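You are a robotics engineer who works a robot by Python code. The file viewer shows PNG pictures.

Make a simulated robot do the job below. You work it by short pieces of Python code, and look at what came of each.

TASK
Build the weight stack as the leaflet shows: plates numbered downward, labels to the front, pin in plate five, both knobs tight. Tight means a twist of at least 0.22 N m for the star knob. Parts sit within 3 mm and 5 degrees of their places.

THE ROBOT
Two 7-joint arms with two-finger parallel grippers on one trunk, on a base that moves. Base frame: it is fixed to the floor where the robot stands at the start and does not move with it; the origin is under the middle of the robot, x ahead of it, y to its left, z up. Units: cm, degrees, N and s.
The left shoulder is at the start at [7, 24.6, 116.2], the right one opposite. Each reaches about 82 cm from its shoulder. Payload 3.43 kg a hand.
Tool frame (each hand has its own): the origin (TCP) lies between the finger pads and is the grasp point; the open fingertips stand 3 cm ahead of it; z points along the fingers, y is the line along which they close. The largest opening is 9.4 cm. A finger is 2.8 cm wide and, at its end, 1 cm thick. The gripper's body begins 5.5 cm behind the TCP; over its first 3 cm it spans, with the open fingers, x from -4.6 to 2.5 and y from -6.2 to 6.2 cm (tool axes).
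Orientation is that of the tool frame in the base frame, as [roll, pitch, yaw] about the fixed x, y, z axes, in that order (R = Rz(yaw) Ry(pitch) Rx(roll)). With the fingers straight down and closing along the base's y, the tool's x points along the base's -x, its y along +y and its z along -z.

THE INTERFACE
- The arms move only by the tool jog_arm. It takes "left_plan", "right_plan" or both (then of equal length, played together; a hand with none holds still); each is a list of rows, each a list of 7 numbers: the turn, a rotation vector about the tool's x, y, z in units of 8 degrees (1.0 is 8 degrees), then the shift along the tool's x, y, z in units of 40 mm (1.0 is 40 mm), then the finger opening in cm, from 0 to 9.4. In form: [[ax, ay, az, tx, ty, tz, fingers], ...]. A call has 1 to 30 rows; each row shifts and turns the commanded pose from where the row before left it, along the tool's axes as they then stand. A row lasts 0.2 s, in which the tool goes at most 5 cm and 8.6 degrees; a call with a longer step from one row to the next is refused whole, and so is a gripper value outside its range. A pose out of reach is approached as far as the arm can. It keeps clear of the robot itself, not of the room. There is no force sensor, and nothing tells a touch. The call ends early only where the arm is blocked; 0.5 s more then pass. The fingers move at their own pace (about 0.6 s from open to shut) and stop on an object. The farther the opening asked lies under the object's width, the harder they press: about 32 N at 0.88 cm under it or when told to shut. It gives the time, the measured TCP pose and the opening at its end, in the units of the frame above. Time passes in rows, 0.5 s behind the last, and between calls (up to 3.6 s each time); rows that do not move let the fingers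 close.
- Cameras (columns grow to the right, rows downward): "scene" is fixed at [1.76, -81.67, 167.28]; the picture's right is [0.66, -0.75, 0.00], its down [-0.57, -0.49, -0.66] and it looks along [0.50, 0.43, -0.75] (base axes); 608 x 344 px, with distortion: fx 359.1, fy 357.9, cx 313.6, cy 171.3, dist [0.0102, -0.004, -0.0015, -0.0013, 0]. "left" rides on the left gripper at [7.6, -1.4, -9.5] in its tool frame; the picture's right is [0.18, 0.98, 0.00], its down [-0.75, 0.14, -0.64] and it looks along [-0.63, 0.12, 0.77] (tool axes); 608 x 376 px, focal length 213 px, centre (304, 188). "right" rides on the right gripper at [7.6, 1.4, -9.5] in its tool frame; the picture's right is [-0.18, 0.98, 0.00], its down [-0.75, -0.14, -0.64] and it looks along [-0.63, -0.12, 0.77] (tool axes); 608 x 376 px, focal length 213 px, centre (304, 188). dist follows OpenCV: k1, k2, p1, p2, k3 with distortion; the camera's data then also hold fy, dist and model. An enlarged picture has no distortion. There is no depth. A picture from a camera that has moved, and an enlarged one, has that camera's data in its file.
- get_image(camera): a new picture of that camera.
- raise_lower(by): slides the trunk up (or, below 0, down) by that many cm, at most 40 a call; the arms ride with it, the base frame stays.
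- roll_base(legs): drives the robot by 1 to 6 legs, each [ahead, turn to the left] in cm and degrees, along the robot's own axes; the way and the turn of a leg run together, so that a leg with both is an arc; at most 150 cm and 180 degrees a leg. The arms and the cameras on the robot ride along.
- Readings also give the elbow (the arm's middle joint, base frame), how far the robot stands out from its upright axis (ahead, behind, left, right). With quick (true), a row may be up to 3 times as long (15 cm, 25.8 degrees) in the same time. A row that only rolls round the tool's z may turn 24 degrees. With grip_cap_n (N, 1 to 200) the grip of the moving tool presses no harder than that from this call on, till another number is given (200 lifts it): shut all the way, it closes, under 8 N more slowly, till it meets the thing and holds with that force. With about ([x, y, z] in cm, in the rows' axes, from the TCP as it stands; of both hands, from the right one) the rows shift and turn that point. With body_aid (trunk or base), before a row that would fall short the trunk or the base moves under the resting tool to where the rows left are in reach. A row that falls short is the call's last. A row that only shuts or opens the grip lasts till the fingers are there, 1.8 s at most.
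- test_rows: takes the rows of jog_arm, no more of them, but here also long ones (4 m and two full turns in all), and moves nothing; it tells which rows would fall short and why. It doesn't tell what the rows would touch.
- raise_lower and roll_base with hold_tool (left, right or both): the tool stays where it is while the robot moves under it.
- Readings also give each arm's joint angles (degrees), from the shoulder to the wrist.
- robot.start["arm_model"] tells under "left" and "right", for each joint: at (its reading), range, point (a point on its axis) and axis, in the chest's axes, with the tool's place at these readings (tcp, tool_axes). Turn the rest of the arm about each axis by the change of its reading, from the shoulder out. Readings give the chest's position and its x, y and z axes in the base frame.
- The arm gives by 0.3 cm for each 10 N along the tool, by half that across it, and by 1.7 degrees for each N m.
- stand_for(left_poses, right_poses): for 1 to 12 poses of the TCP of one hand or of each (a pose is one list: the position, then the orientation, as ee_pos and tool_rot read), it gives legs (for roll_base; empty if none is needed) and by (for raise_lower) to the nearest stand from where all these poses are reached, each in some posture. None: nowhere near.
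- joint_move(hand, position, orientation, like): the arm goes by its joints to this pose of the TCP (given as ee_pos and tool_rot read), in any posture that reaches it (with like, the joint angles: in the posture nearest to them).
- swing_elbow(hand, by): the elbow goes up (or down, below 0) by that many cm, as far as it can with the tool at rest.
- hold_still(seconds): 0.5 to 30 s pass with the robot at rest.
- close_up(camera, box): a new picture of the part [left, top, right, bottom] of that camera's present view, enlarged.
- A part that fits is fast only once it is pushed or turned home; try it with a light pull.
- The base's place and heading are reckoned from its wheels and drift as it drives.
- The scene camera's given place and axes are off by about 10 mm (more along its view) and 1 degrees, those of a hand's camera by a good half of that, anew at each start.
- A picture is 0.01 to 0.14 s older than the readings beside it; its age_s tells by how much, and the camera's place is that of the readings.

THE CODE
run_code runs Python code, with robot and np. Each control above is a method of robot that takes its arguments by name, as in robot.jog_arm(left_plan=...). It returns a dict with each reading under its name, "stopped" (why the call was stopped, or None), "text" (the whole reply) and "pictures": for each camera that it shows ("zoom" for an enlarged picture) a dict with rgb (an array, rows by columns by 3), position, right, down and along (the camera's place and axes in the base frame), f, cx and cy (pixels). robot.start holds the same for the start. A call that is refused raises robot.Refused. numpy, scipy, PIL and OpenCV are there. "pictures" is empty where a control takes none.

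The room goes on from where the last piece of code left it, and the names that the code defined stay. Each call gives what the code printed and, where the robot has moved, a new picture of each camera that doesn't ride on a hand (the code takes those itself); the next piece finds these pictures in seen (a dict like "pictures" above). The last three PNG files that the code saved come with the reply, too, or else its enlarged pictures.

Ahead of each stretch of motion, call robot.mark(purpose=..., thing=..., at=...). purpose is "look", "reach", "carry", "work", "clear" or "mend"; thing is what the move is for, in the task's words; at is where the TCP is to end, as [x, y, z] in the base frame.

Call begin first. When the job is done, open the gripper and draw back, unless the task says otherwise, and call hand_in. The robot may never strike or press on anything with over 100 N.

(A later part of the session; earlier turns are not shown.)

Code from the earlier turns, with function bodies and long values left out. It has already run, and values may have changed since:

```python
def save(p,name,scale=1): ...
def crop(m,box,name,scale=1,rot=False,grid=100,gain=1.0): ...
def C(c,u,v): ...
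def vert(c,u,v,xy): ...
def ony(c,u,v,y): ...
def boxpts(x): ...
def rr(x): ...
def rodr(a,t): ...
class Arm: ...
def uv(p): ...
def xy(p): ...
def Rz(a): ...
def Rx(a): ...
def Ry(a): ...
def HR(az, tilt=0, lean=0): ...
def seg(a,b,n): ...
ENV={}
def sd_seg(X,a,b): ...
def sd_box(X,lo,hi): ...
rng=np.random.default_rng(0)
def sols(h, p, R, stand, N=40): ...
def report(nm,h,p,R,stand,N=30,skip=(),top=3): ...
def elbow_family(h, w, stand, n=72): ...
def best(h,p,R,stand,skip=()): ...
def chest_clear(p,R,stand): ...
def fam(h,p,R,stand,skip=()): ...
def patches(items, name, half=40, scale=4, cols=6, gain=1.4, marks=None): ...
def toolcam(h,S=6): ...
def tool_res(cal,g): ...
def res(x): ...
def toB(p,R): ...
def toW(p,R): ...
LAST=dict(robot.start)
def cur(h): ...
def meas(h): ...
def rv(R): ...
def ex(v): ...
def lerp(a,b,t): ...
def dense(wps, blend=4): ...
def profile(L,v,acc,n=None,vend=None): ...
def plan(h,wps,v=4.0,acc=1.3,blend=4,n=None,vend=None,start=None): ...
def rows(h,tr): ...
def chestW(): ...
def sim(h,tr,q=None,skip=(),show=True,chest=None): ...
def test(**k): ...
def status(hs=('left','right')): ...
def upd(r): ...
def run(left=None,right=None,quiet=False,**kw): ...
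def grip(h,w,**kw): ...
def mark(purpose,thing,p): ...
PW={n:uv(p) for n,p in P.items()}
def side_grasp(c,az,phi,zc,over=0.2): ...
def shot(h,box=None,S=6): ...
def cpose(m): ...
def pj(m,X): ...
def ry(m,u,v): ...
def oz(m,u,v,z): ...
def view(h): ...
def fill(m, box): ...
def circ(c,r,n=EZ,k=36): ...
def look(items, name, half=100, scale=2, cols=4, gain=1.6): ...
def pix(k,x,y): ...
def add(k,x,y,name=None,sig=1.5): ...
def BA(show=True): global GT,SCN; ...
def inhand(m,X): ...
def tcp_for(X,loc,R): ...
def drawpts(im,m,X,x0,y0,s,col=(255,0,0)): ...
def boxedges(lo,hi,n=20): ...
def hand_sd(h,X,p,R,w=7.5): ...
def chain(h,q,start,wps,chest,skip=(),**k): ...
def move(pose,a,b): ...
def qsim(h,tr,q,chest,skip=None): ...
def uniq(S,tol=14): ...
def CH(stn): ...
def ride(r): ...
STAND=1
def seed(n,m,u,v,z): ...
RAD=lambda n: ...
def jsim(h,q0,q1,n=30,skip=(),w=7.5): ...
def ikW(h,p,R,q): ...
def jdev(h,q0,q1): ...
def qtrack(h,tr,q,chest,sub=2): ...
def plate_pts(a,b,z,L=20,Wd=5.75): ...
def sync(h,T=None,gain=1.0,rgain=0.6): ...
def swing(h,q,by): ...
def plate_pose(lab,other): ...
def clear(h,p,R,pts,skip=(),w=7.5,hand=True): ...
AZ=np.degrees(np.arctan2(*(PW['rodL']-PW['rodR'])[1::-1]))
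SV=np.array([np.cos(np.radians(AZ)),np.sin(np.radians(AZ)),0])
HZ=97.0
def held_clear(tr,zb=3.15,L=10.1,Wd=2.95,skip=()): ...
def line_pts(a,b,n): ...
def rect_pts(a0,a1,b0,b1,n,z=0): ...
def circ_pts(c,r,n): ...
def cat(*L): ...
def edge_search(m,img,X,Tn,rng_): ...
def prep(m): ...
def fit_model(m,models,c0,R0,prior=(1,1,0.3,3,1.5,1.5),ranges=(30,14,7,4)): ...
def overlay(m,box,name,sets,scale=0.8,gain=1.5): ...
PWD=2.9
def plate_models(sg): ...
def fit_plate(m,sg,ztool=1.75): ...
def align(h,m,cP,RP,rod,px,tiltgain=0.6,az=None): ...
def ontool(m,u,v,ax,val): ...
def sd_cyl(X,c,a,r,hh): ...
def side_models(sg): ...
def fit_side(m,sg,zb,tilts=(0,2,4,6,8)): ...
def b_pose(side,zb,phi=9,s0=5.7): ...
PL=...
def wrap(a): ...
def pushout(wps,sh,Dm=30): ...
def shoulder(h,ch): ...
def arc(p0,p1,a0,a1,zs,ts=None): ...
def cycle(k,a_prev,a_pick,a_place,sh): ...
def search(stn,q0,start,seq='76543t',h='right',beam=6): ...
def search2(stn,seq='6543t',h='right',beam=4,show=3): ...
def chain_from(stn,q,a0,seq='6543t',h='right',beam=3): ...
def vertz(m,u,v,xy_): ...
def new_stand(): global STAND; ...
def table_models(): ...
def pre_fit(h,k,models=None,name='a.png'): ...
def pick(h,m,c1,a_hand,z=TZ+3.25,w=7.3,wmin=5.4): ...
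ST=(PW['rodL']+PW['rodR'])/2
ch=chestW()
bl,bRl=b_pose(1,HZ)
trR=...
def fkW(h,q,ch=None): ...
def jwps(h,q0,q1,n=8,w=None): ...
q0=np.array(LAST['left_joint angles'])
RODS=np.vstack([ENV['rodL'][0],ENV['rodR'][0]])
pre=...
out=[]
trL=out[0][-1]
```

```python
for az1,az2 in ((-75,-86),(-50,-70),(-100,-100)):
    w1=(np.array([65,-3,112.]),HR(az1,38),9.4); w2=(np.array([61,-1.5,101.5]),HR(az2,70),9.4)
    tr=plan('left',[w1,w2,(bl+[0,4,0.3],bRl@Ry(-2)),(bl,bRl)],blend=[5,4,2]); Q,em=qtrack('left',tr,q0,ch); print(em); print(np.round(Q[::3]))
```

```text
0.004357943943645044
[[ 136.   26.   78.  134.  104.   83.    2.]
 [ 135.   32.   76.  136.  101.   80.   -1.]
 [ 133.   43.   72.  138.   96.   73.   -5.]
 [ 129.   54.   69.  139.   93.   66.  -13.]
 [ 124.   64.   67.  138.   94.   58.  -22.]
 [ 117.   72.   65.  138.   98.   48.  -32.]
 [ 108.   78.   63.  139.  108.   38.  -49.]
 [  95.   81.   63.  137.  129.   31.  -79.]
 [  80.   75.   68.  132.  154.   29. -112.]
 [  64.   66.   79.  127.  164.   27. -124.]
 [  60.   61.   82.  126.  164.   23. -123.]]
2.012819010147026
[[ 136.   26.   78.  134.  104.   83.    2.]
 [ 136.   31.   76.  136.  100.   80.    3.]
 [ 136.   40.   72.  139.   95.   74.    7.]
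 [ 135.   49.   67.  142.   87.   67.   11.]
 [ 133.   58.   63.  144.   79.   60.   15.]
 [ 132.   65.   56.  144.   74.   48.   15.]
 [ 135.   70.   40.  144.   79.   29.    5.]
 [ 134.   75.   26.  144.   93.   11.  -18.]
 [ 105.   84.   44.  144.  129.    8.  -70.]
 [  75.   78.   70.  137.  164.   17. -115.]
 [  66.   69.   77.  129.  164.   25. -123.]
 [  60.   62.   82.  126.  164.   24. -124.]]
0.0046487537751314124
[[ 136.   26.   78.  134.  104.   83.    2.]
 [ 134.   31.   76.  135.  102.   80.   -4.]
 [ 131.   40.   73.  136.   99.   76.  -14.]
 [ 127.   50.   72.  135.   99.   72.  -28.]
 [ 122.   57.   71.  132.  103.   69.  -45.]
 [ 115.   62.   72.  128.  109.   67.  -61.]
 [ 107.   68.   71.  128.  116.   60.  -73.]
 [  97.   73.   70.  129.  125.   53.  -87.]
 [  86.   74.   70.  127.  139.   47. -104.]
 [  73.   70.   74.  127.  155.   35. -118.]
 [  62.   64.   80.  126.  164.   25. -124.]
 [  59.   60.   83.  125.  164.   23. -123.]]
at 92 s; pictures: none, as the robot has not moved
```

```python
w1=(np.array([64,-3,111.]),HR(-90,38),9.4); w2=(np.array([61,-1.5,101.5]),HR(-92,70),9.4)
trL=plan('left',[w1,w2,(bl+[0,4,0.3],bRl@Ry(-2)),(bl,bRl)],blend=[5,4,2])
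for by in (-12,-18,-24):
    qs=swing('left',q0,by); Q,em=qtrack('left',trL,qs,ch); print(by,em,np.round(Q.min(0)),np.round(Q.max(0))); sim('left',trL,qs); sim('left',plan('left',[b_pose(1,79.1)],start=trL[-1]),Q[-1])
```

```text
-12 0.003574718786002683 [  38.   26.  100.  125.   71.   27. -104.] [104.  79. 109. 138. 137. 113.   1.]
left rows 16 err 0.01 lim 6 q [  38.   60.  105.  125.  135.   27. -102.] el [ 44.  36. 109.] [(2.37, 'rodL', 'body', 15), (2.67, 'rodL', 'fing', 2), (5.31, 'rodL', 'body2', 15), (12.88, 'leaf', 'body', 11)]
left rows 8 err 0.00 lim 20 q [  20.   43.  108.   94.  138.   43. -134.] el [ 42.  30. 101.] [(2.36, 'rodL', 'body', 0), (3.11, 'leaf', 'body', 7), (3.9, 'rodL', 'fing', 0), (5.31, 'rodL', 'body2', 0)]
-18 0.005303614120097673 [ 12.  23. 109. 125.  57.  39. -91.] [ 90.  73. 141. 138. 114. 129.  -6.]
left rows 16 err 0.01 lim 6 q [ 14.  52. 131. 125. 107.  40. -87.] el [ 40.  34. 104.] [(2.37, 'rodL', 'body', 15), (2.67, 'rodL', 'fing', 2), (5.31, 'rodL', 'body2', 15), (12.88, 'leaf', 'body', 11)]
left rows 8 err 0.00 lim 17 q [   6.   37.  128.   94.  114.   52. -124.] el [38. 28. 98.] [(2.36, 'rodL', 'body', 0), (3.11, 'leaf', 'body', 7), (3.9, 'rodL', 'fing', 0), (5.31, 'rodL', 'body2', 0)]
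-24 0.009579536399478776 [  7.  18. 117. 125.  33.  43. -89.] [ 77.  71. 147. 138. 110. 153. -21.]
left rows 16 err 0.00 lim 0 q [ 10.  50. 135. 125. 102.  43. -86.] el [ 39.  33. 103.] [(2.37, 'rodL', 'body', 15), (2.67, 'rodL', 'fing', 2), (5.31, 'rodL', 'body2', 15), (12.88, 'leaf', 'body', 11)]
left rows 8 err 0.00 lim 12 q [   3.   35.  132.   94.  109.   54. -123.] el [37. 27. 97.] [(2.36, 'rodL', 'body', 0), (3.11, 'leaf', 'body', 7), (3.9, 'rodL', 'fing', 0), (5.31, 'rodL', 'body2', 0)]
at 92 s; pictures: none, as the robot has not moved
```

```python
mark('reach','plate 7',bl)
r=robot.swing_elbow(hand='left',by=-11); upd(r); status(('left',))
w1=(np.array([63.5,-2,111.5]),HR(-90,38),9.4)
trL=plan('left',[w1,w2,(bl+[0,4,0.3],bRl@Ry(-2)),(bl,bRl)],blend=[5,4,2],v=3.2,vend=0.6); sim('left',trL); test(left=trL,right=trR)
mark('carry','plate 7',[ST[0],ST[1],HZ+3.2]); run(left=trL,right=trR)
def hover_view(h,sg):
    m=view(h); m['st']=STAND; fill(m,[1300,0,2500,1500] if h=='right' else [1450,0,2550,1550])
    cP,RP=fit_plate(m,sg); rod='rodL' if (m['T'][1][:,0]@SV)>0 else 'rodR'
    M=plate_models(sg)[-1][0]
    overlay(m,[1100,0,2600,1560],'a.png',[(M@RP.T+cP,(255,0,0)),(circ(PW[rod],0.3),(0,255,0))],0.55)
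    look([(m,rod,PW[rod],.3)],'b.png',half=130,scale=2.0); return m,cP,RP,rod
vh,cP,RP,rod=hover_view('right',-1)
```

```text
left at [ 51.77  -9.8  112.47] dp [ 0.4 -0.  -0.1] dr [-0.02  0.43  0.02] w 7.59 q [107.  27.  98. 134.  77. 109.   2.] el [ 60.  23. 131.]
chest [ 26.9 -12.1 121.9] t 93.1
left rows 20 err 0.01 lim 4 q [  44.   61.   99.  127.  142.   25. -106.] el [ 46.  36. 110.] [(2.37, 'rodL', 'body', 19), (2.88, 'rodL', 'fing', 2), (5.31, 'rodL', 'body2', 19), (13.09, 'leaf', 'body', 13)]
every row is in reach
left at [ 60.12 -11.58  98.54] dp [ 0.05 -0.05  0.11] dr [-0.    0.28 -0.29] w 9.42 q [  46.   60.   97.  126.  143.   25. -106.] el [ 46.  36. 110.]
right at [ 60.41 -17.01 110.4 ] dp [ 0.31  0.15 -0.4 ] dr [-0.4   0.3  -0.22] w 5.81 q [ 101.   34.   94.  126.  -38. -115.   40.] el [ 59. -50. 127.]
chest [ 26.9 -12.1 121.9] t 99.9
fit n=113 med=0.70 in=0.92 x [ 0.077 -0.001 -0.149 -0.015 -0.324  0.462]
in hand [-0.077 -0.001  1.899] [ 0.462 -0.324 -0.015] world [ 60.41  -16.972 108.513] az 90.13 up [0.013 0.006 1.   ]
at 100 s; pictures: scene, a.png, b.png
```

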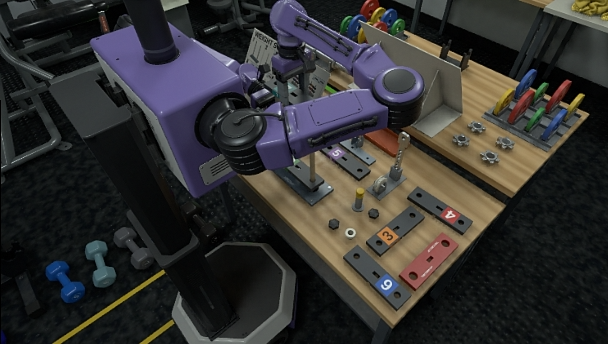

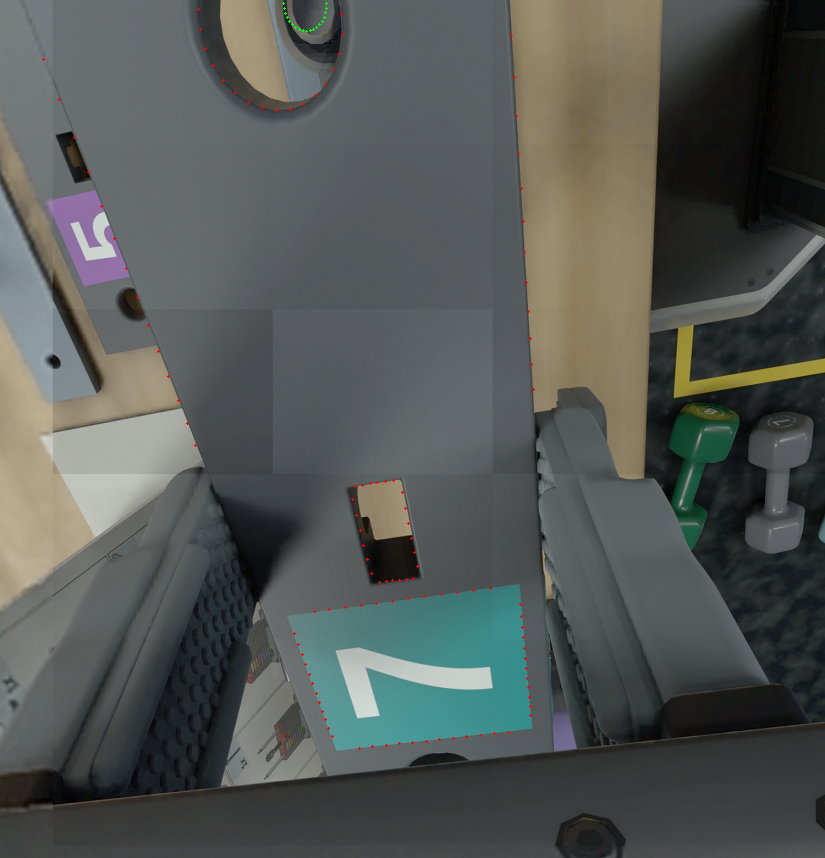

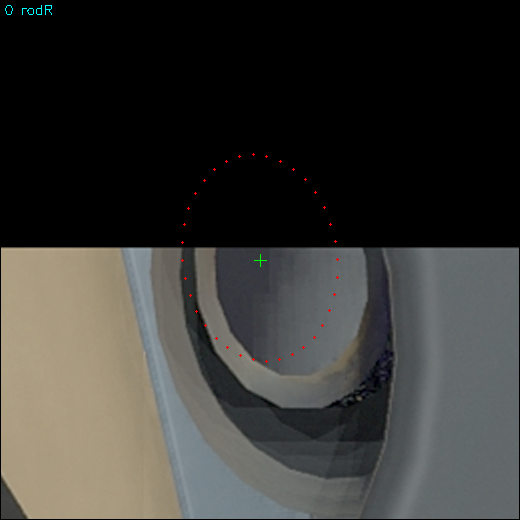

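```python
PTH=1.42
def thread(h,m,cP,RP,rod,px,zb=HZ):
    f,Rn=align(h,m,cP,RP,rod,px)
    tr=plan(h,[(f(106.85+PTH),Rn),(f(103.2+PTH),)],v=1.0,acc=0.5,vend=1.0,blend=0.4)
    tr+=plan(h,[(f(zb+PTH),)],start=tr[-1],v=1.7,acc=1.0,vend=0.6)
    return run(**{h:tr})
def b_view(h,zb):
    sg=1 if h=='left' else -1
    m=view(h); fill(m,[1250,250,2450,1500]); c,R=fit_model(m,near_models(sg),np.r_[ST[:2],zb+PTH],Rz(AZ),prior=(.4,.4,.3,.7,.7,.7),ranges=(36,16,8,4))
    print('plate',c,rv(R@Rz(AZ).T)); overlay(m,[1000,0,2700,1600],'a.png',[(near_models(sg)[0][0]@R.T+c,(255,0,0))],0.55); return m,c,R
def near_models(sg):
    lab=rect_pts(1.6,6.0,-2.39,2.39,12); slot=rect_pts(-1.1,1.1,-0.46,0.46,5)
    ed=cat(line_pts((sg*10,PWD,0),(sg*2,PWD,0),14),line_pts((sg*10,-PWD,0),(sg*2,-PWD,0),14))
    return [cat(lab,ed),cat(lab,slot,ed)]
if thread('right',vh,cP,RP,rod,pix(0,291,275)): mb,cB,RB=b_view('left',HZ); print(mb['T'][0],cur('left')[0])
```

```text
view err [ 0.107 -0.064  0.   ] move [-0.414 -0.117] turn [ 0.203 -0.464  0.145]
right at [ 60.03 -17.29 100.54] dp [-0.06 -0.08  0.22] dr [ 0.36  0.15 -0.33] w 5.81 q [  85.   35.   89.  128.  -60. -110.   39.] el [ 59. -51. 120.]
chest [ 26.9 -12.1 122.3] t 102.8
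fit n=66 med=0.66 in=0.83 x [ 0.015  0.002  0.178 -0.126  0.465  0.14 ]
plate [ 60.101 -17.137  98.598] [-0.466  0.138 -0.126]
[ 60.113 -11.732  98.559] [ 60.077 -11.531  98.432]
at 103 s; pictures: scene, a.png
```

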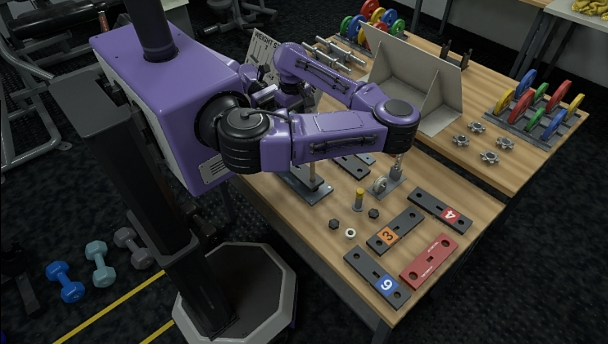

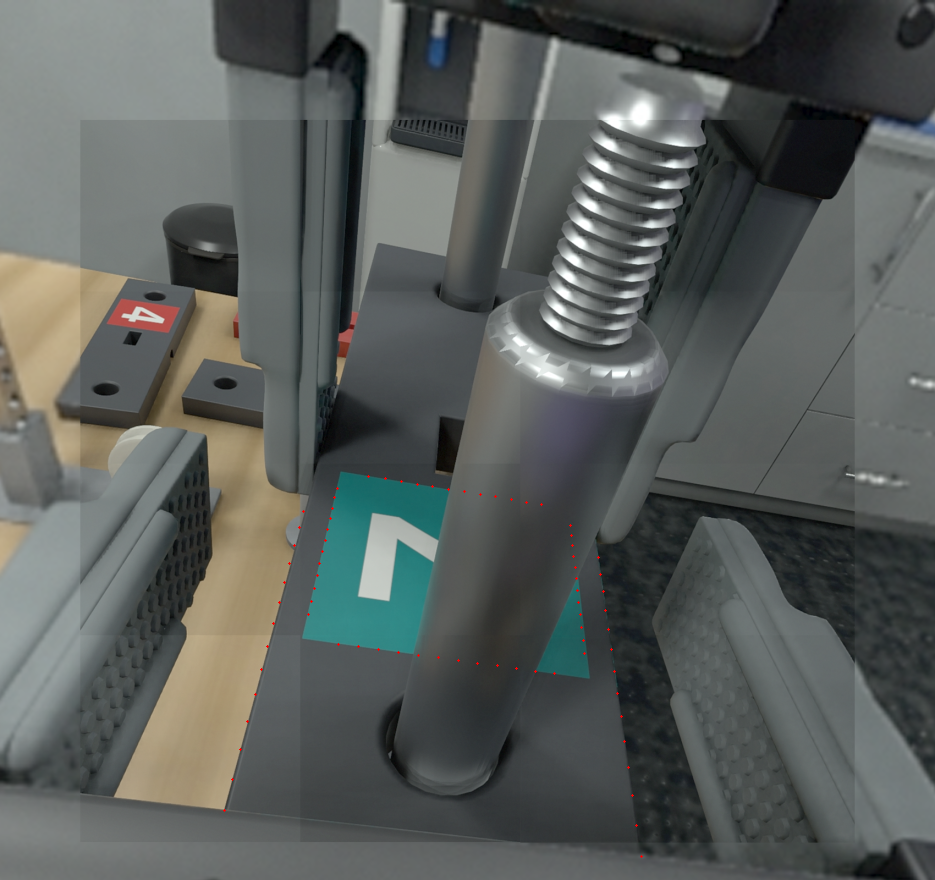

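```python
def fit30(h,wps,blend,start=None,vs=(3.8,4.2,4.6),acc=1.3,vend=0.9):
    for v in vs:
        tr=plan(h,wps,v=v,acc=acc,vend=vend,blend=blend,start=start)
        if len(tr)<=30: break
    return tr
def go_path(k,a0,a1,shift=0.6,h='right'):
    c,az=plate_pose(*PL[k]); sh=shoulder(h,chestW()); g=np.r_[c[:2],77.4]+shift*HR(a1)[:,0]; S=np.r_[ST[:2],0]
    zs={'6':[112,114,110,101,93,88],'5':[112,114,113,108,98,88]}.get(k,[112,114,112,106,98,88])
    W=pushout(arc(S,g,a0,a1,zs,ts=[0,.2,.45,.7,.92,1]),sh,31)
    A_=np.linspace(a0,a1,8)[[1,2,3,5,6,7]] if abs(a1-a0)>1 else [a0]*6
    return [(p,HR(a),7.5) for (p,R),a in zip(W,A_)],g
def handover(a,b):
    mark('carry','plate',cur(b)[0]); grip(b,0,quiet=True); print('B width',LAST[b+'_width'])
    return 5.6<LAST[b+'_width']<6.5
p,R=cur('right')
W6,g6=go_path('6',AZ+180,89.4)
o2=[(p,R,7.6),(p+[0,0,0.3],R,7.6)]
trR=fit30('right',[(p+[0,0,4],R,7.5)]+W6,blend=4,start=o2[-1]); print(len(trR),np.round([w[0] for w in W6])); sim('right',trR)
```

```text
28 [[ 60. -17. 112.]
 [ 61. -25. 114.]
 [ 64. -36. 110.]
 [ 63. -46. 101.]
 [ 57. -55.  93.]
 [ 53. -59.  88.]]
right rows 28 err 0.00 lim 10 q [ 96. 120.  57. 128. -87. -83. 127.] el [ 22. -63. 119.] [(2.28, 'rodL', 'body', 0), (2.89, 'rodR', 'fing', 9), (4.13, 'rodL', 'body2', 0), (4.29, 'rodR', 'body', 0)]
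at 103 s; pictures: none, as the robot has not moved
```

```python
def back_path(k,g,a0,a1,h='right',hz=106.65+1.3+3.25,shift=0.6):
    sh=shoulder(h,chestW()); S=np.r_[ST[:2],0]+shift*HR(a1)[:,0]
    zs={'6':[86,96,105,113,114.5,113.5],'5':[86,103,112,114,114,113.5]}.get(k,[86,99,108,113,114.5,113.5])
    ts={'6':[0,.1,.3,.55,.8,.97],'5':[0,.03,.15,.5,.8,.97]}.get(k,[0,.05,.25,.55,.8,.97])
    W=pushout(arc(g,S,a0,a1,zs,ts=ts),sh,31); A_=a0+(a1-a0)*np.array([0,.13,.35,.6,.83,.98])
    hv=np.r_[S[:2],hz]
    return [(p,HR(a)) for (p,R),a in zip(W,A_)]+[(hv,HR(a1))]
q=sim('right',trR,show=False); q,e=chain('right',q,trR[-1],[(g6,)],chestW())
trb=fit30('right',back_path('6',g6,89.4,AZ+180),blend=[3,5,5,5,5,1.2],start=e); q=sim('right',trb,q); held_clear(trb,3.3)
q,e=chain('right',q,trb[-1],[(trb[-1][0]+[0,0,-11],)],chestW())
```

```text
right rows 6 err 0.00 lim 16 q [  99.  105.   34.  115. -101.  -59.  127.] el [ 28. -65. 119.] [(13.96, 'pin', 'cam', 5), (15.13, 'pin', 'strut', 5), (17.42, 'pin', 'body', 5), (18.45, 'pin', 'fing', 2)]
right rows 30 err 0.01 lim 11 q [  99.   36.   97.  127.  -38. -117.   42.] el [ 59. -51. 127.] [(4.18, 'rodR', 'fing', 20), (7.19, 'rodL', 'fing', 29), (10.46, 'rodL', 'body', 29), (12.16, 'rodR', 'body', 27)]
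held {'rodL': (1.1, 29), 'rodR': (1.1, 29), 'pin': (11.94, 4), 'stem': (13.23, 12), 'pulley': (18.41, 1), 'leaf': (20.38, 24)}
right rows 6 err 0.00 lim 15 q [  83.   36.   90.  129.  -61. -111.   38.] el [ 59. -51. 119.] [(2.7, 'rodL', 'body', 5), (3.6, 'rodR', 'body', 5), (3.62, 'rodL', 'body2', 5), (5.85, 'rodR', 'fing', 1)]
at 103 s; pictures: none, as the robot has not moved
```

```python
def lower_and_go(zdrop,trA,a='right',b='left',nxt='plate',at=None,thing='plate'):
    mark('reach',thing,cur(b)[0]); grip(b,0,quiet=True); print('B width',LAST[b+'_width'])
    if not 5.6<LAST[b+'_width']<6.5: return False
    p,R=cur(a); pb,Rb=cur(b)
    mark('carry',thing,pb+[0,0,-zdrop])
    run(**{a:[(p,R,7.5),(p+[0,0,0.3],R,7.6)]},quiet=True)
    trB=plan(b,[(pb+[0,0,-zdrop],)],v=2.2,acc=0.8,vend=0.35)
    return run(**{a:trA,b:trB})
def seat_view(h,zb):
    sg=1 if h=='left' else -1
    m=view(h); fill(m,[1350,450,2350,1450]); c,R=fit_model(m,near_models(sg),np.r_[ST[:2],zb+PTH],Rz(AZ),prior=(.4,.4,.3,.7,2,.7),ranges=(30,16,8,4))
    print('plate',c,rv(R@Rz(AZ).T)); overlay(m,[1000,0,2700,1600],'c.png',[(near_models(sg)[0][0]@R.T+c,(255,0,0))],0.5); return m,c,R
ok=lower_and_go(97.18-79.1+0.15,trR,thing='plate 7')
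ms,cs,Rs=seat_view('left',79.1)
m6,c1,az1=pre_fit('right','6')
```

```text
B width 6.22
left at [ 60.01 -11.54  80.73] dp [-0.07 -0.01  0.53] dr [-0.    0.17 -0.3 ] w 6.22 q [  23.   43.  104.   94.  142.   41. -136.] el [ 44.  31. 101.]
right at [ 52.54 -58.45  87.66] dp [-0.06  0.31 -0.34] dr [ 0.5  -0.4   0.05] w 7.59 q [ 95. 120.  57. 128. -87. -82. 127.] el [ 22. -63. 119.]
chest [ 26.6 -12.  121.9] t 112.5
fit n=69 med=0.57 in=0.77 x [ 0.156  0.002  0.476  0.081 -0.304 -0.245]
plate [ 60.101 -16.996  80.996] [ 0.305 -0.243  0.081]
fit n=119 med=0.49 in=0.92 x [ 0.01  -0.137 -0.021  0.095 -0.228 -0.003]
plate [ 52.455 -59.366  75.574] d [-0.137 -0.009 -0.021] daz 0.10
at 113 s; pictures: scene, c.png, a.png
```

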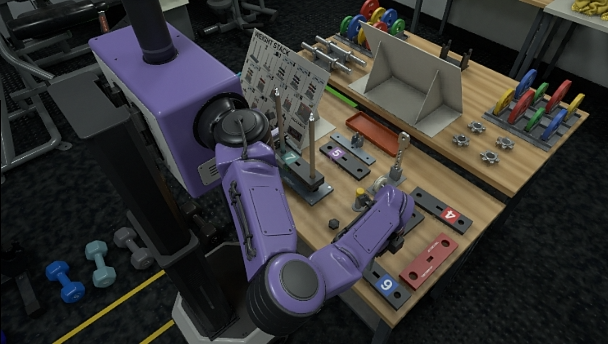

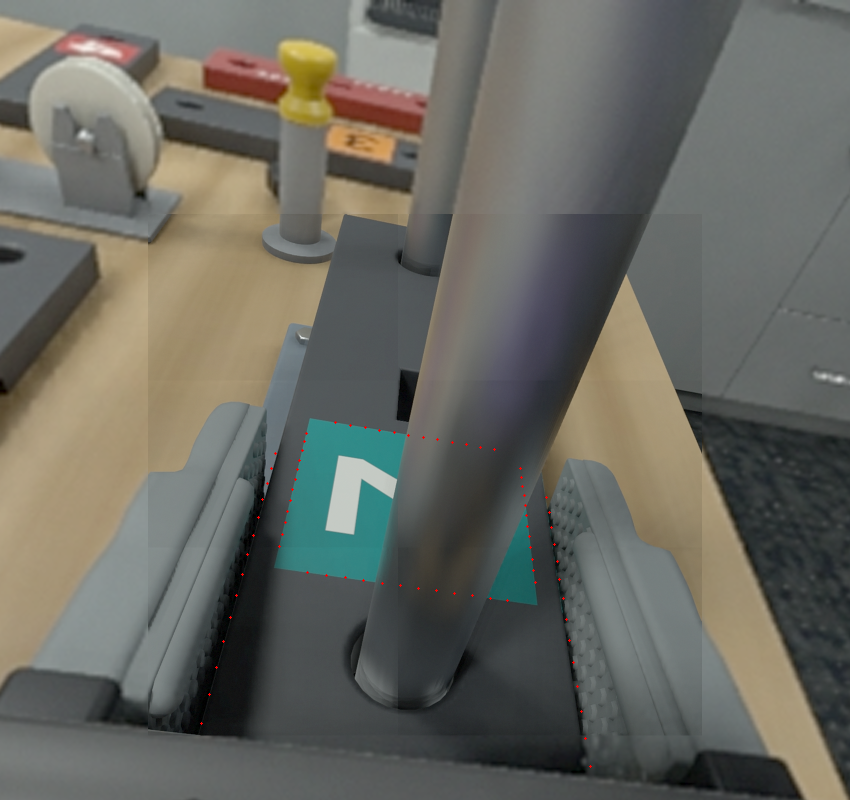

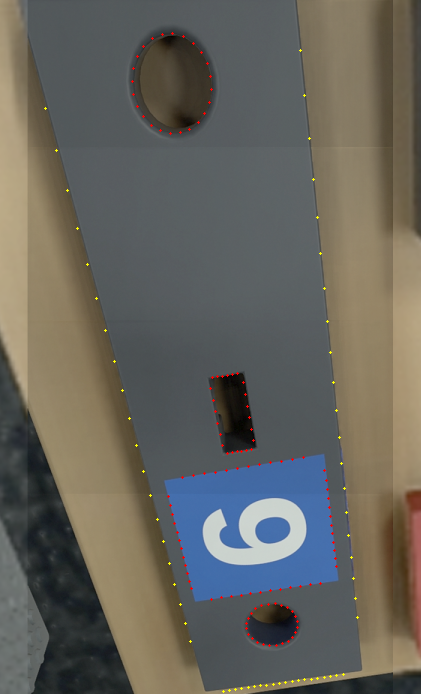

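```python
print(PW['eye'])
zs=[vertz(*C('SB',*q),PW['eye']) for q in ((722,251),(714,286),(707,319),(699,352),(691,384),(684,415))]; print(np.array(zs),np.diff(np.array(zs)[:,0]))
for q in ((696,160),(783,220),(750,65),(812,112)): 
    p,d=ry(*C('SB',*q)); print(p+d*(PW['eye'][0]-p[0])/d[0])
vs=view('scene'); fill(vs,[1650,900,2100,1250]); crop(vs,[1650,900,2100,1250],'a.png',3,gain=1.5,grid=0)
for c,q0_,q1_ in (('SB',(693,1775),(688,1793)),('SA',(1536,1120),(1535,1150)),('SB',(1325,1043),(1319,1064)),('SB',(873,1580),(866,1602))):
    a=oz(*C(c,*q0_),75.6); print(vertz(*C(c,*q1_),a))
```

```text
[ 83.842 -39.558  93.107]
[[87.571  0.081]
 [85.931  0.061]
 [84.357  0.025]
 [82.74   0.021]
 [81.137  0.024]
 [79.56   0.002]] [-1.64  -1.573 -1.617 -1.604 -1.577]
[ 83.842 -37.757  90.421]
[ 83.842 -41.32   90.331]
[ 83.842 -38.86   95.3  ]
[ 83.842 -41.34   95.034]
(np.float64(74.39096343700656), np.float64(0.07151806268213509))
(np.float64(74.15530967820844), np.float64(0.09352621972067376))
(np.float64(74.51450729759141), np.float64(0.14956418247274367))
(np.float64(74.22924269912438), np.float64(0.09241512877280444))
at 113 s; pictures: a.png
```

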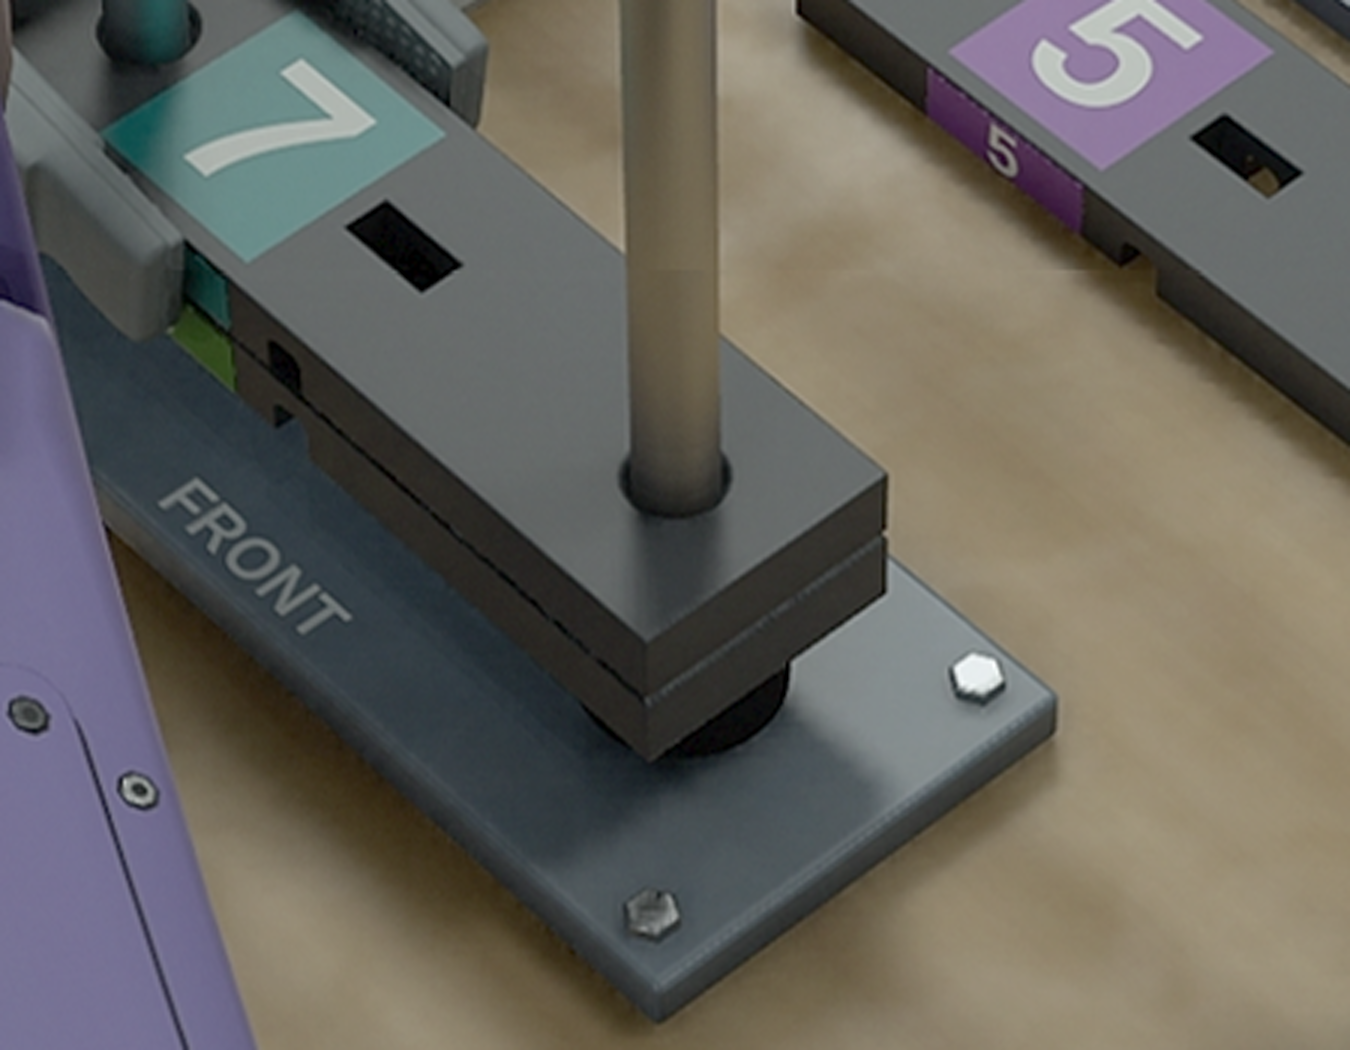

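```python
TOP={str(8-i):79.2+1.6*i for i in range(8)}; TOP['t']=92.0; HT=98.55
def thread(h,m,cP,RP,rod,px,zt=HT):
    f,Rn=align(h,m,cP,RP,rod,px)
    tr=plan(h,[(f(108.5),Rn),(f(104.8),)],v=1.0,acc=0.5,vend=1.0,blend=0.4)
    tr+=plan(h,[(f(zt),)],start=tr[-1],v=1.7,acc=1.0,vend=0.6)
    return run(**{h:tr})
BCMD=(cur('left')[0]+[0,0,97.18-79.1+0.15],cur('left')[1])
def b_return(b='left'):
    p,R=cur(b); t0=[(p+[0,0,0.15],R,7.2),(p+[0,0,0.4],R,8.4)]
    return t0+plan(b,[(BCMD[0],BCMD[1],9.4)],start=t0[-1],v=3,acc=1.0)
def pick2(h,m,c1,a_hand,trB=None,shift=0.6,z=77.35,w=7.3,thing='plate'):
    sync(h,m['T'],1.0,1.0); R=HR(a_hand); g=np.r_[c1[:2],z]+shift*R[:,0]
    tr=plan(h,[(g+[0,0,4],R,w),(g,R,w)],v=2.4,acc=0.9,vend=0.45,blend=1.5)
    mark('reach',thing,g); ok=run(**{h:tr,**({'left':trB} if trB else {})})
    if ok: grip(h,0,quiet=True); print('A width',LAST[h+'_width'])
    return g,R,ok and 5.4<LAST[h+'_width']<6.1
g,R,ok=pick2('right',m6,c1,az1+180,b_return(),thing='plate 6')
if ok:
    trb=fit30('right',back_path('6',g,az1+180,AZ+180,hz=111.4),blend=[3,5,5,5,5,1.2]); sim('right',trb); held_clear(trb,3.4)
    mark('carry','plate 6',[ST[0],ST[1],HT+1.8]); run(right=trb)
    vh,cP,RP,rod=hover_view('right',-1)
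```

```text
left at [ 60.36 -11.52  98.23] dp [ 0.28  0.01 -0.2 ] dr [-0.11  0.46 -0.08] w 9.27 q [  43.   60.  100.  125.  141.   26. -105.] el [ 46.  36. 110.]
right at [ 52.29 -58.87  77.37] dp [-0.17 -0.1   0.02] dr [-0.19  0.5  -0.07] w 7.34 q [  99.  106.   35.  115. -100.  -60.  127.] el [ 28. -65. 119.]
chest [ 26.8 -12.  122.1] t 116.1
A width 5.81
right rows 30 err 0.01 lim 11 q [  99.   36.   98.  127.  -37. -118.   42.] el [ 59. -51. 126.] [(4.34, 'rodR', 'fing', 24), (6.32, 'rodL', 'fing', 29), (10.65, 'rodL', 'body', 29), (12.25, 'rodR', 'body', 27)]
held {'rodL': (1.2, 29), 'rodR': (1.2, 29), 'pin': (11.99, 4), 'stem': (13.24, 12), 'pulley': (18.54, 1), 'leaf': (20.35, 24)}
right at [ 60.44 -17.92 111.33] dp [ 0.33 -0.17 -0.07] dr [-0.5   0.4  -0.22] w 5.81 q [ 100.   36.   96.  126.  -36. -117.   41.] el [ 59. -51. 127.]
chest [ 26.7 -11.9 122. ] t 124.4
fit n=118 med=0.61 in=0.92 x [ 0.509 -0.003 -0.109 -0.05  -0.334  0.698]
in hand [-0.509 -0.003  1.859] [ 0.698 -0.334 -0.05 ] world [ 60.357 -17.39  109.391] az 90.04 up [0.022 0.004 1.   ]
at 124 s; pictures: scene, a.png, b.png
```

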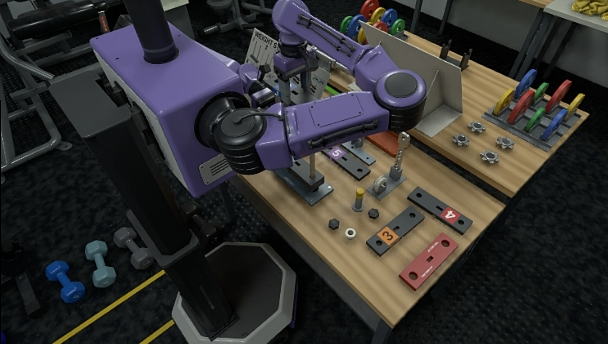

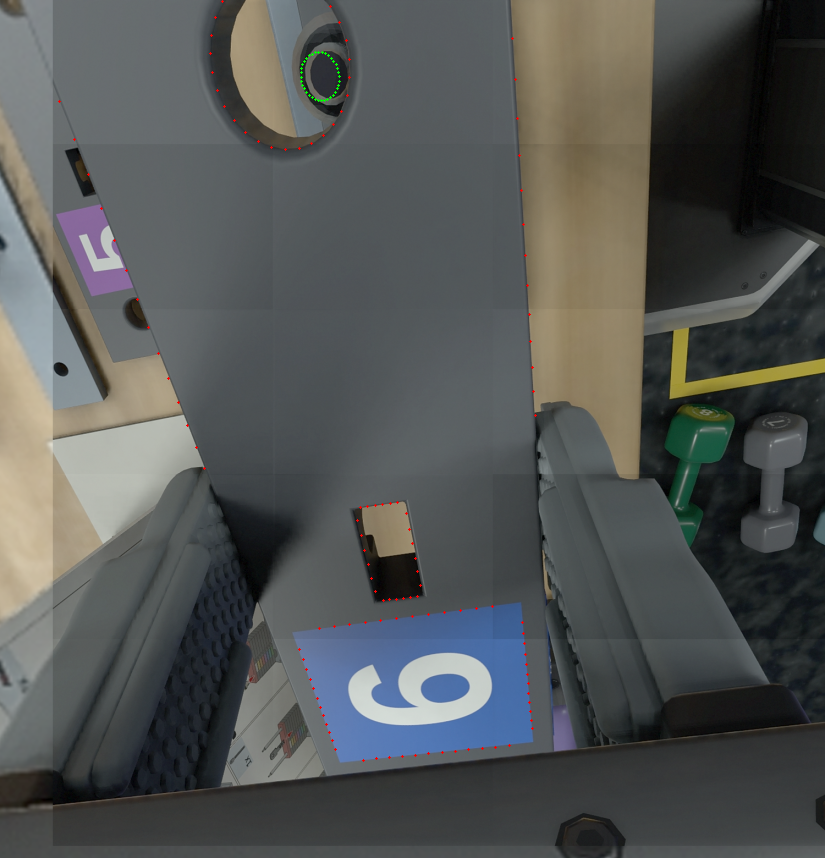

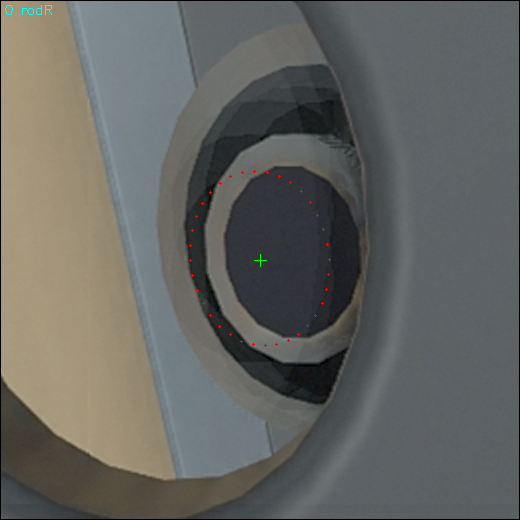

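```python
if thread('right',vh,cP,RP,rod,pix(0,293,252)): mb,cB,RB=b_view('left',HT-PTH); print(mb['T'][0],cur('left')[0])
def b_offset(mb,cB,RB,b='left'):
    sg=1 if b=='left' else -1
    p,R=mb['T']; want=cB+RB@[sg*5.6,0,0]+[0,0,-0.02]; d=want-p; yaw=rv(RB@Rz(AZ).T)[2]-rv(R@b_pose(sg,HZ)[1].T)[2]
    print('B should move',d,'yaw',round(yaw,2)); return d,yaw
d,yaw=b_offset(mb,cB,RB)
```

```text
view err [0.147 0.001 0.   ] move [-0.401  0.237] turn [ 0.152 -0.742  0.226]
right at [ 59.98 -17.65 100.41] dp [-0.11 -0.   -0.  ] dr [0.13 0.   0.03] w 5.81 q [  84.   36.   90.  129.  -60. -111.   39.] el [ 59. -51. 120.]
chest [ 26.8 -12.  122.2] t 127.2
fit n=70 med=0.48 in=0.87 x [ 0.037  0.1   -0.002  0.231  0.31  -0.266]
plate [ 60.003 -17.116  98.548] [-0.309 -0.268  0.231]
[ 60.482 -11.526  98.347] [ 60.077 -11.531  98.432]
B should move [-0.527  0.01   0.151] yaw 0.22
at 127 s; pictures: scene, a.png
```

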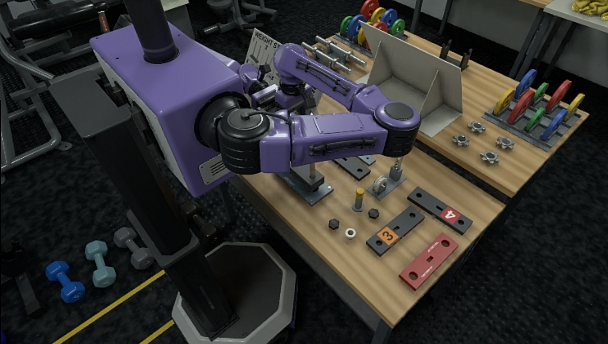

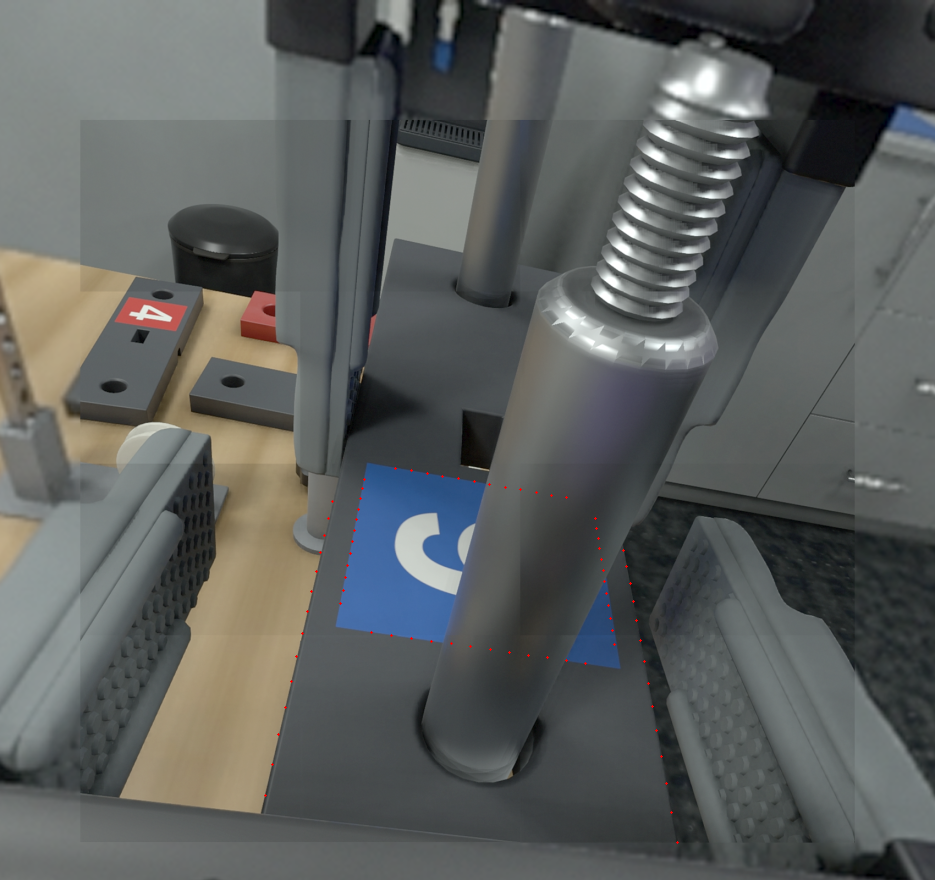

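```python
def lower_and_go(k,ztop,d,trA,a='right',b='left'):
    thing='plate '+k; pb,Rb=cur(b); dd=np.array([d[0]*0.75,0,np.clip(d[2],-0.3,0.3)*0.75])
    mark('reach',thing,pb+dd); run(**{b:[(pb+dd,Rb,7.2),(pb+dd,Rb,0)]},quiet=True); print('B width',LAST[b+'_width'],meas(b)[0])
    if not 5.6<LAST[b+'_width']<6.5: return False
    p,R=cur(a); zdrop=ztop-TOP[k]
    end=np.r_[BCMD[0][:2],meas(b)[0][2]-zdrop-0.3]
    mark('carry',thing,end)
    run(**{a:[(p,R,7.5),(p+[0,0,0.3],R,7.6)]},quiet=True)
    trB=plan(b,[(np.r_[end[:2],pb[2]-4],),(end,)],v=2.2,acc=0.8,vend=0.35)
    return run(**{a:trA,b:trB})
p,R=cur('right'); o2=(p+[0,0,0.3],R,7.6)
c5,az5=plate_pose(*PL['5']); g5=np.r_[c5[:2],77.4]+0.6*HR(az5+180)[:,0]
trR=fit30('right',[(np.r_[p[:2],112.5],R,7.0),([70,-21,113],HR(az5+180),6.8),(g5+[0,0,25],),(g5+[0,0,6],HR(az5+180),6.7)],blend=[3,4,5],start=o2,vend=0.7)
q=sim('right',trR); q,e=chain('right',q,trR[-1],[(g5,)],chestW())
trb=fit30('right',[(g5+[0,0,30],),([70,-20.5,114.5],),(np.r_[ST[:2]-0.6*SV[:2],113.2],),(np.r_[ST[:2]-0.6*SV[:2],111.4],HR(AZ+180))],blend=[6,4,1.2],start=e); q=sim('right',trb,q); held_clear(trb,3.4)
ok=lower_and_go('6',cB[2],d,trR)
ms,cs,Rs=seat_view('left',TOP['6']-PTH)
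m5,c1,az1=pre_fit('right','5'); save(dict(rgb=m5['small']),'b.png',2)
```

```text
right rows 18 err 0.00 lim 15 q [ 60.  31.  97.  87. -86. -96.  -4.] el [ 57. -49. 109.] [(2.72, 'rodL', 'body', 0), (3.88, 'rodR', 'body', 0), (4.45, 'rodL', 'body2', 0), (4.55, 'rodR', 'fing', 5)]
right rows 4 err 0.00 lim 50 q [ 55.  28.  96.  79. -93. -88. -10.] el [ 56. -47. 107.] [(7.91, 'rodR', 'fore', 3), (8.17, 'stem', 'cam', 3), (8.98, 'pulley', 'cam', 3), (9.34, 'stem', 'strut', 1)]
right rows 17 err 0.01 lim 17 q [  98.   36.   98.  127.  -37. -118.   42.] el [ 59. -51. 126.] [(5.61, 'rodR', 'fing', 12), (7.07, 'rodL', 'fing', 16), (8.07, 'rodR', 'fore', 0), (8.18, 'stem', 'cam', 1)]
held {'rodL': (1.2, 16), 'rodR': (1.2, 16), 'pulley': (4.02, 1), 'leaf': (4.87, 4), 'stem': (5.95, 0), 'pin': (8.87, 0)}
B width 6.25 [ 60.092 -11.497  98.33 ]
left at [ 60.14 -11.53  82.22] dp [ 0.06 -0.    0.34] dr [-0.7   0.07 -0.01] w 6.25 q [  24.   45.  104.   97.  143.   40. -135.] el [ 43.  31. 102.]
right at [ 76.98 -22.77  83.5 ] dp [0.02 0.31 0.1 ] dr [ 0.5  -0.3   0.01] w 6.73 q [ 61.  31.  96.  88. -86. -95.  -4.] el [ 57. -49. 109.]
chest [ 26.7 -11.9 122.1] t 135.1
fit n=66 med=0.56 in=0.86 x [ 0.142 -0.092  0.108  0.224 -0.244 -0.28 ]
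plate [ 60.195 -17.011  82.508] [ 0.245 -0.279  0.224]
fit n=112 med=0.48 in=0.88 x [-0.091  0.051  0.005  0.099  0.003 -0.004]
plate [ 76.906 -22.564  75.607] d [-0.051 -0.091  0.005] daz 0.10
at 135 s; pictures: scene, c.png, a.png, b.png
```

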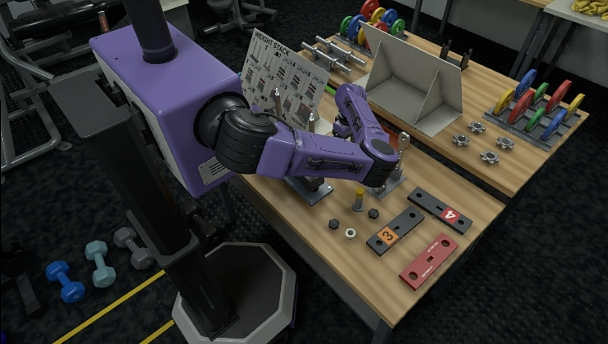

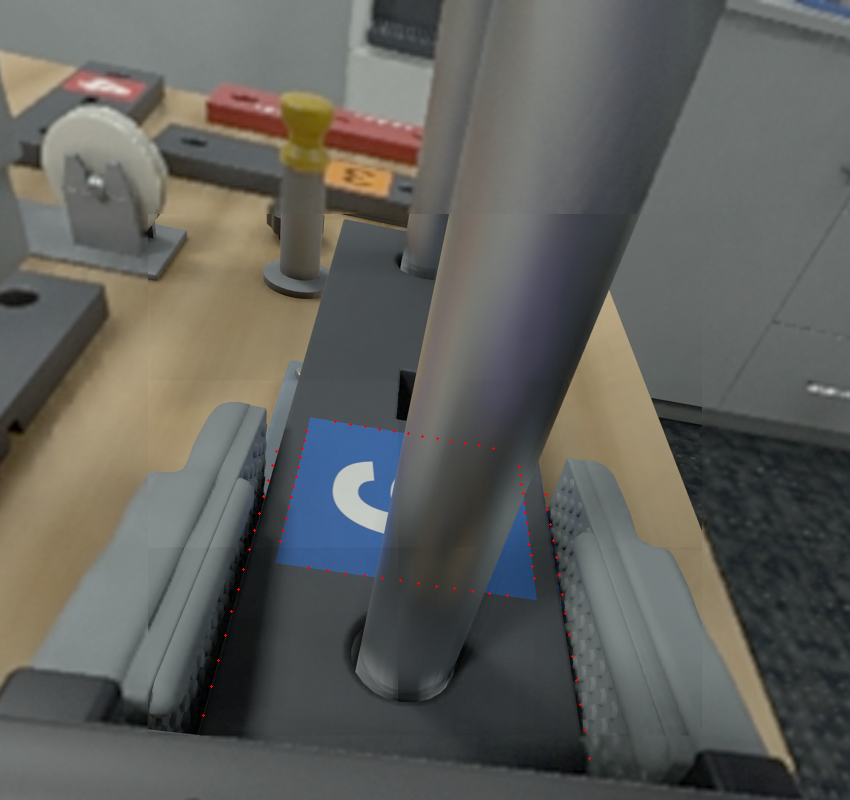

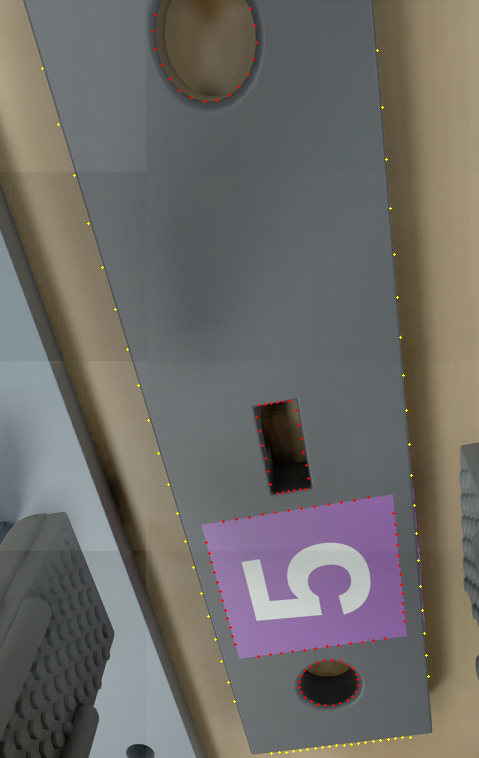

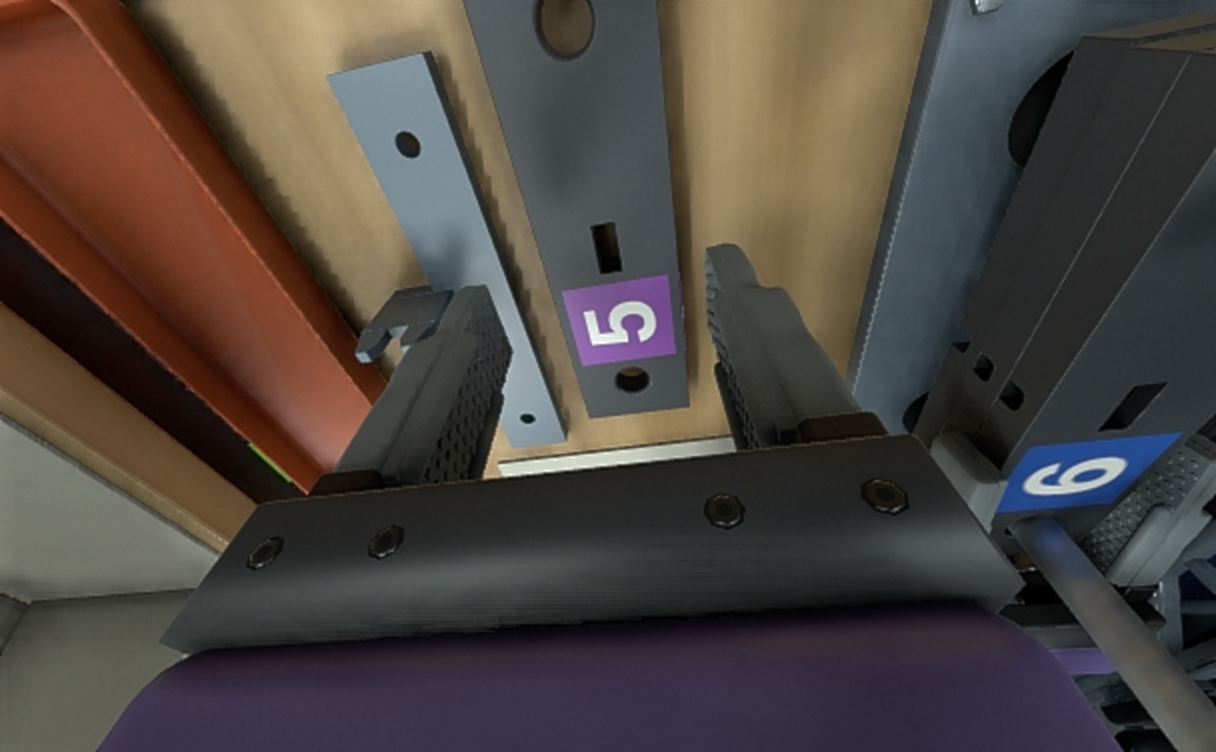

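```python
def b_return(b='left'):
    p,R=cur(b); t0=[(p+[0,0,0.15],R,7.2),(p+[0,0,0.4],R,8.4)]
    return t0+plan(b,[(BCMD[0]+[-0.38,0,0.12],BCMD[1],9.4)],start=t0[-1],v=3,acc=1.0)
g,R,ok=pick2('right',m5,c1,az1+180,b_return(),thing='plate 5',w=6.7,z=77.45)
HOFF=np.array([-0.3,0.1,0])
if ok:
    hv=np.r_[ST[:2]-0.6*SV[:2],111.4]+HOFF
    trb=fit30('right',[(g+[0,0,30],),([70,-20.5,114.5],),(hv+[0,0,1.8],),(hv,HR(AZ+180))],blend=[6,4,1.2]); held_clear(trb,3.5)
    mark('carry','plate 5',[ST[0],ST[1],HT+1.8]); run(right=trb)
    vh,cP,RP,rod=hover_view('right',-1)
```

```text
left at [ 59.78 -11.39  98.53] dp [ 0.08  0.14 -0.02] dr [-0.    0.14 -0.  ] w 9.25 q [  42.   61.  101.  127.  139.   25. -104.] el [ 45.  37. 110.]
right at [ 76.86 -23.18  77.32] dp [-0.05 -0.02 -0.13] dr [ 0.2   0.2  -0.09] w 6.73 q [ 56.  28.  95.  80. -92. -88. -10.] el [ 56. -48. 107.]
chest [ 26.7 -11.9 121.9] t 138.5
A width 5.81
held {'rodL': (1.1, 16), 'rodR': (1.1, 16), 'pulley': (3.93, 1), 'leaf': (4.95, 5), 'stem': (5.9, 0), 'pin': (8.79, 0)}
right at [ 59.59 -17.46 111.2 ] dp [-0.22  0.2  -0.2 ] dr [-0.1   0.2  -0.11] w 5.81 q [ 100.   35.   98.  128.  -36. -118.   43.] el [ 59. -51. 127.]
chest [ 26.8 -11.9 122. ] t 144.1
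fit n=71 med=0.43 in=0.87 x [ 0.157  0.015 -0.047 -0.016 -0.987 -1.651]
in hand [-0.157  0.015  1.797] [-1.651 -0.987 -0.016] world [ 59.469 -17.307 109.523] az 90.37 up [-0.023 -0.012  1.   ]
at 144 s; pictures: scene, a.png, b.png
```

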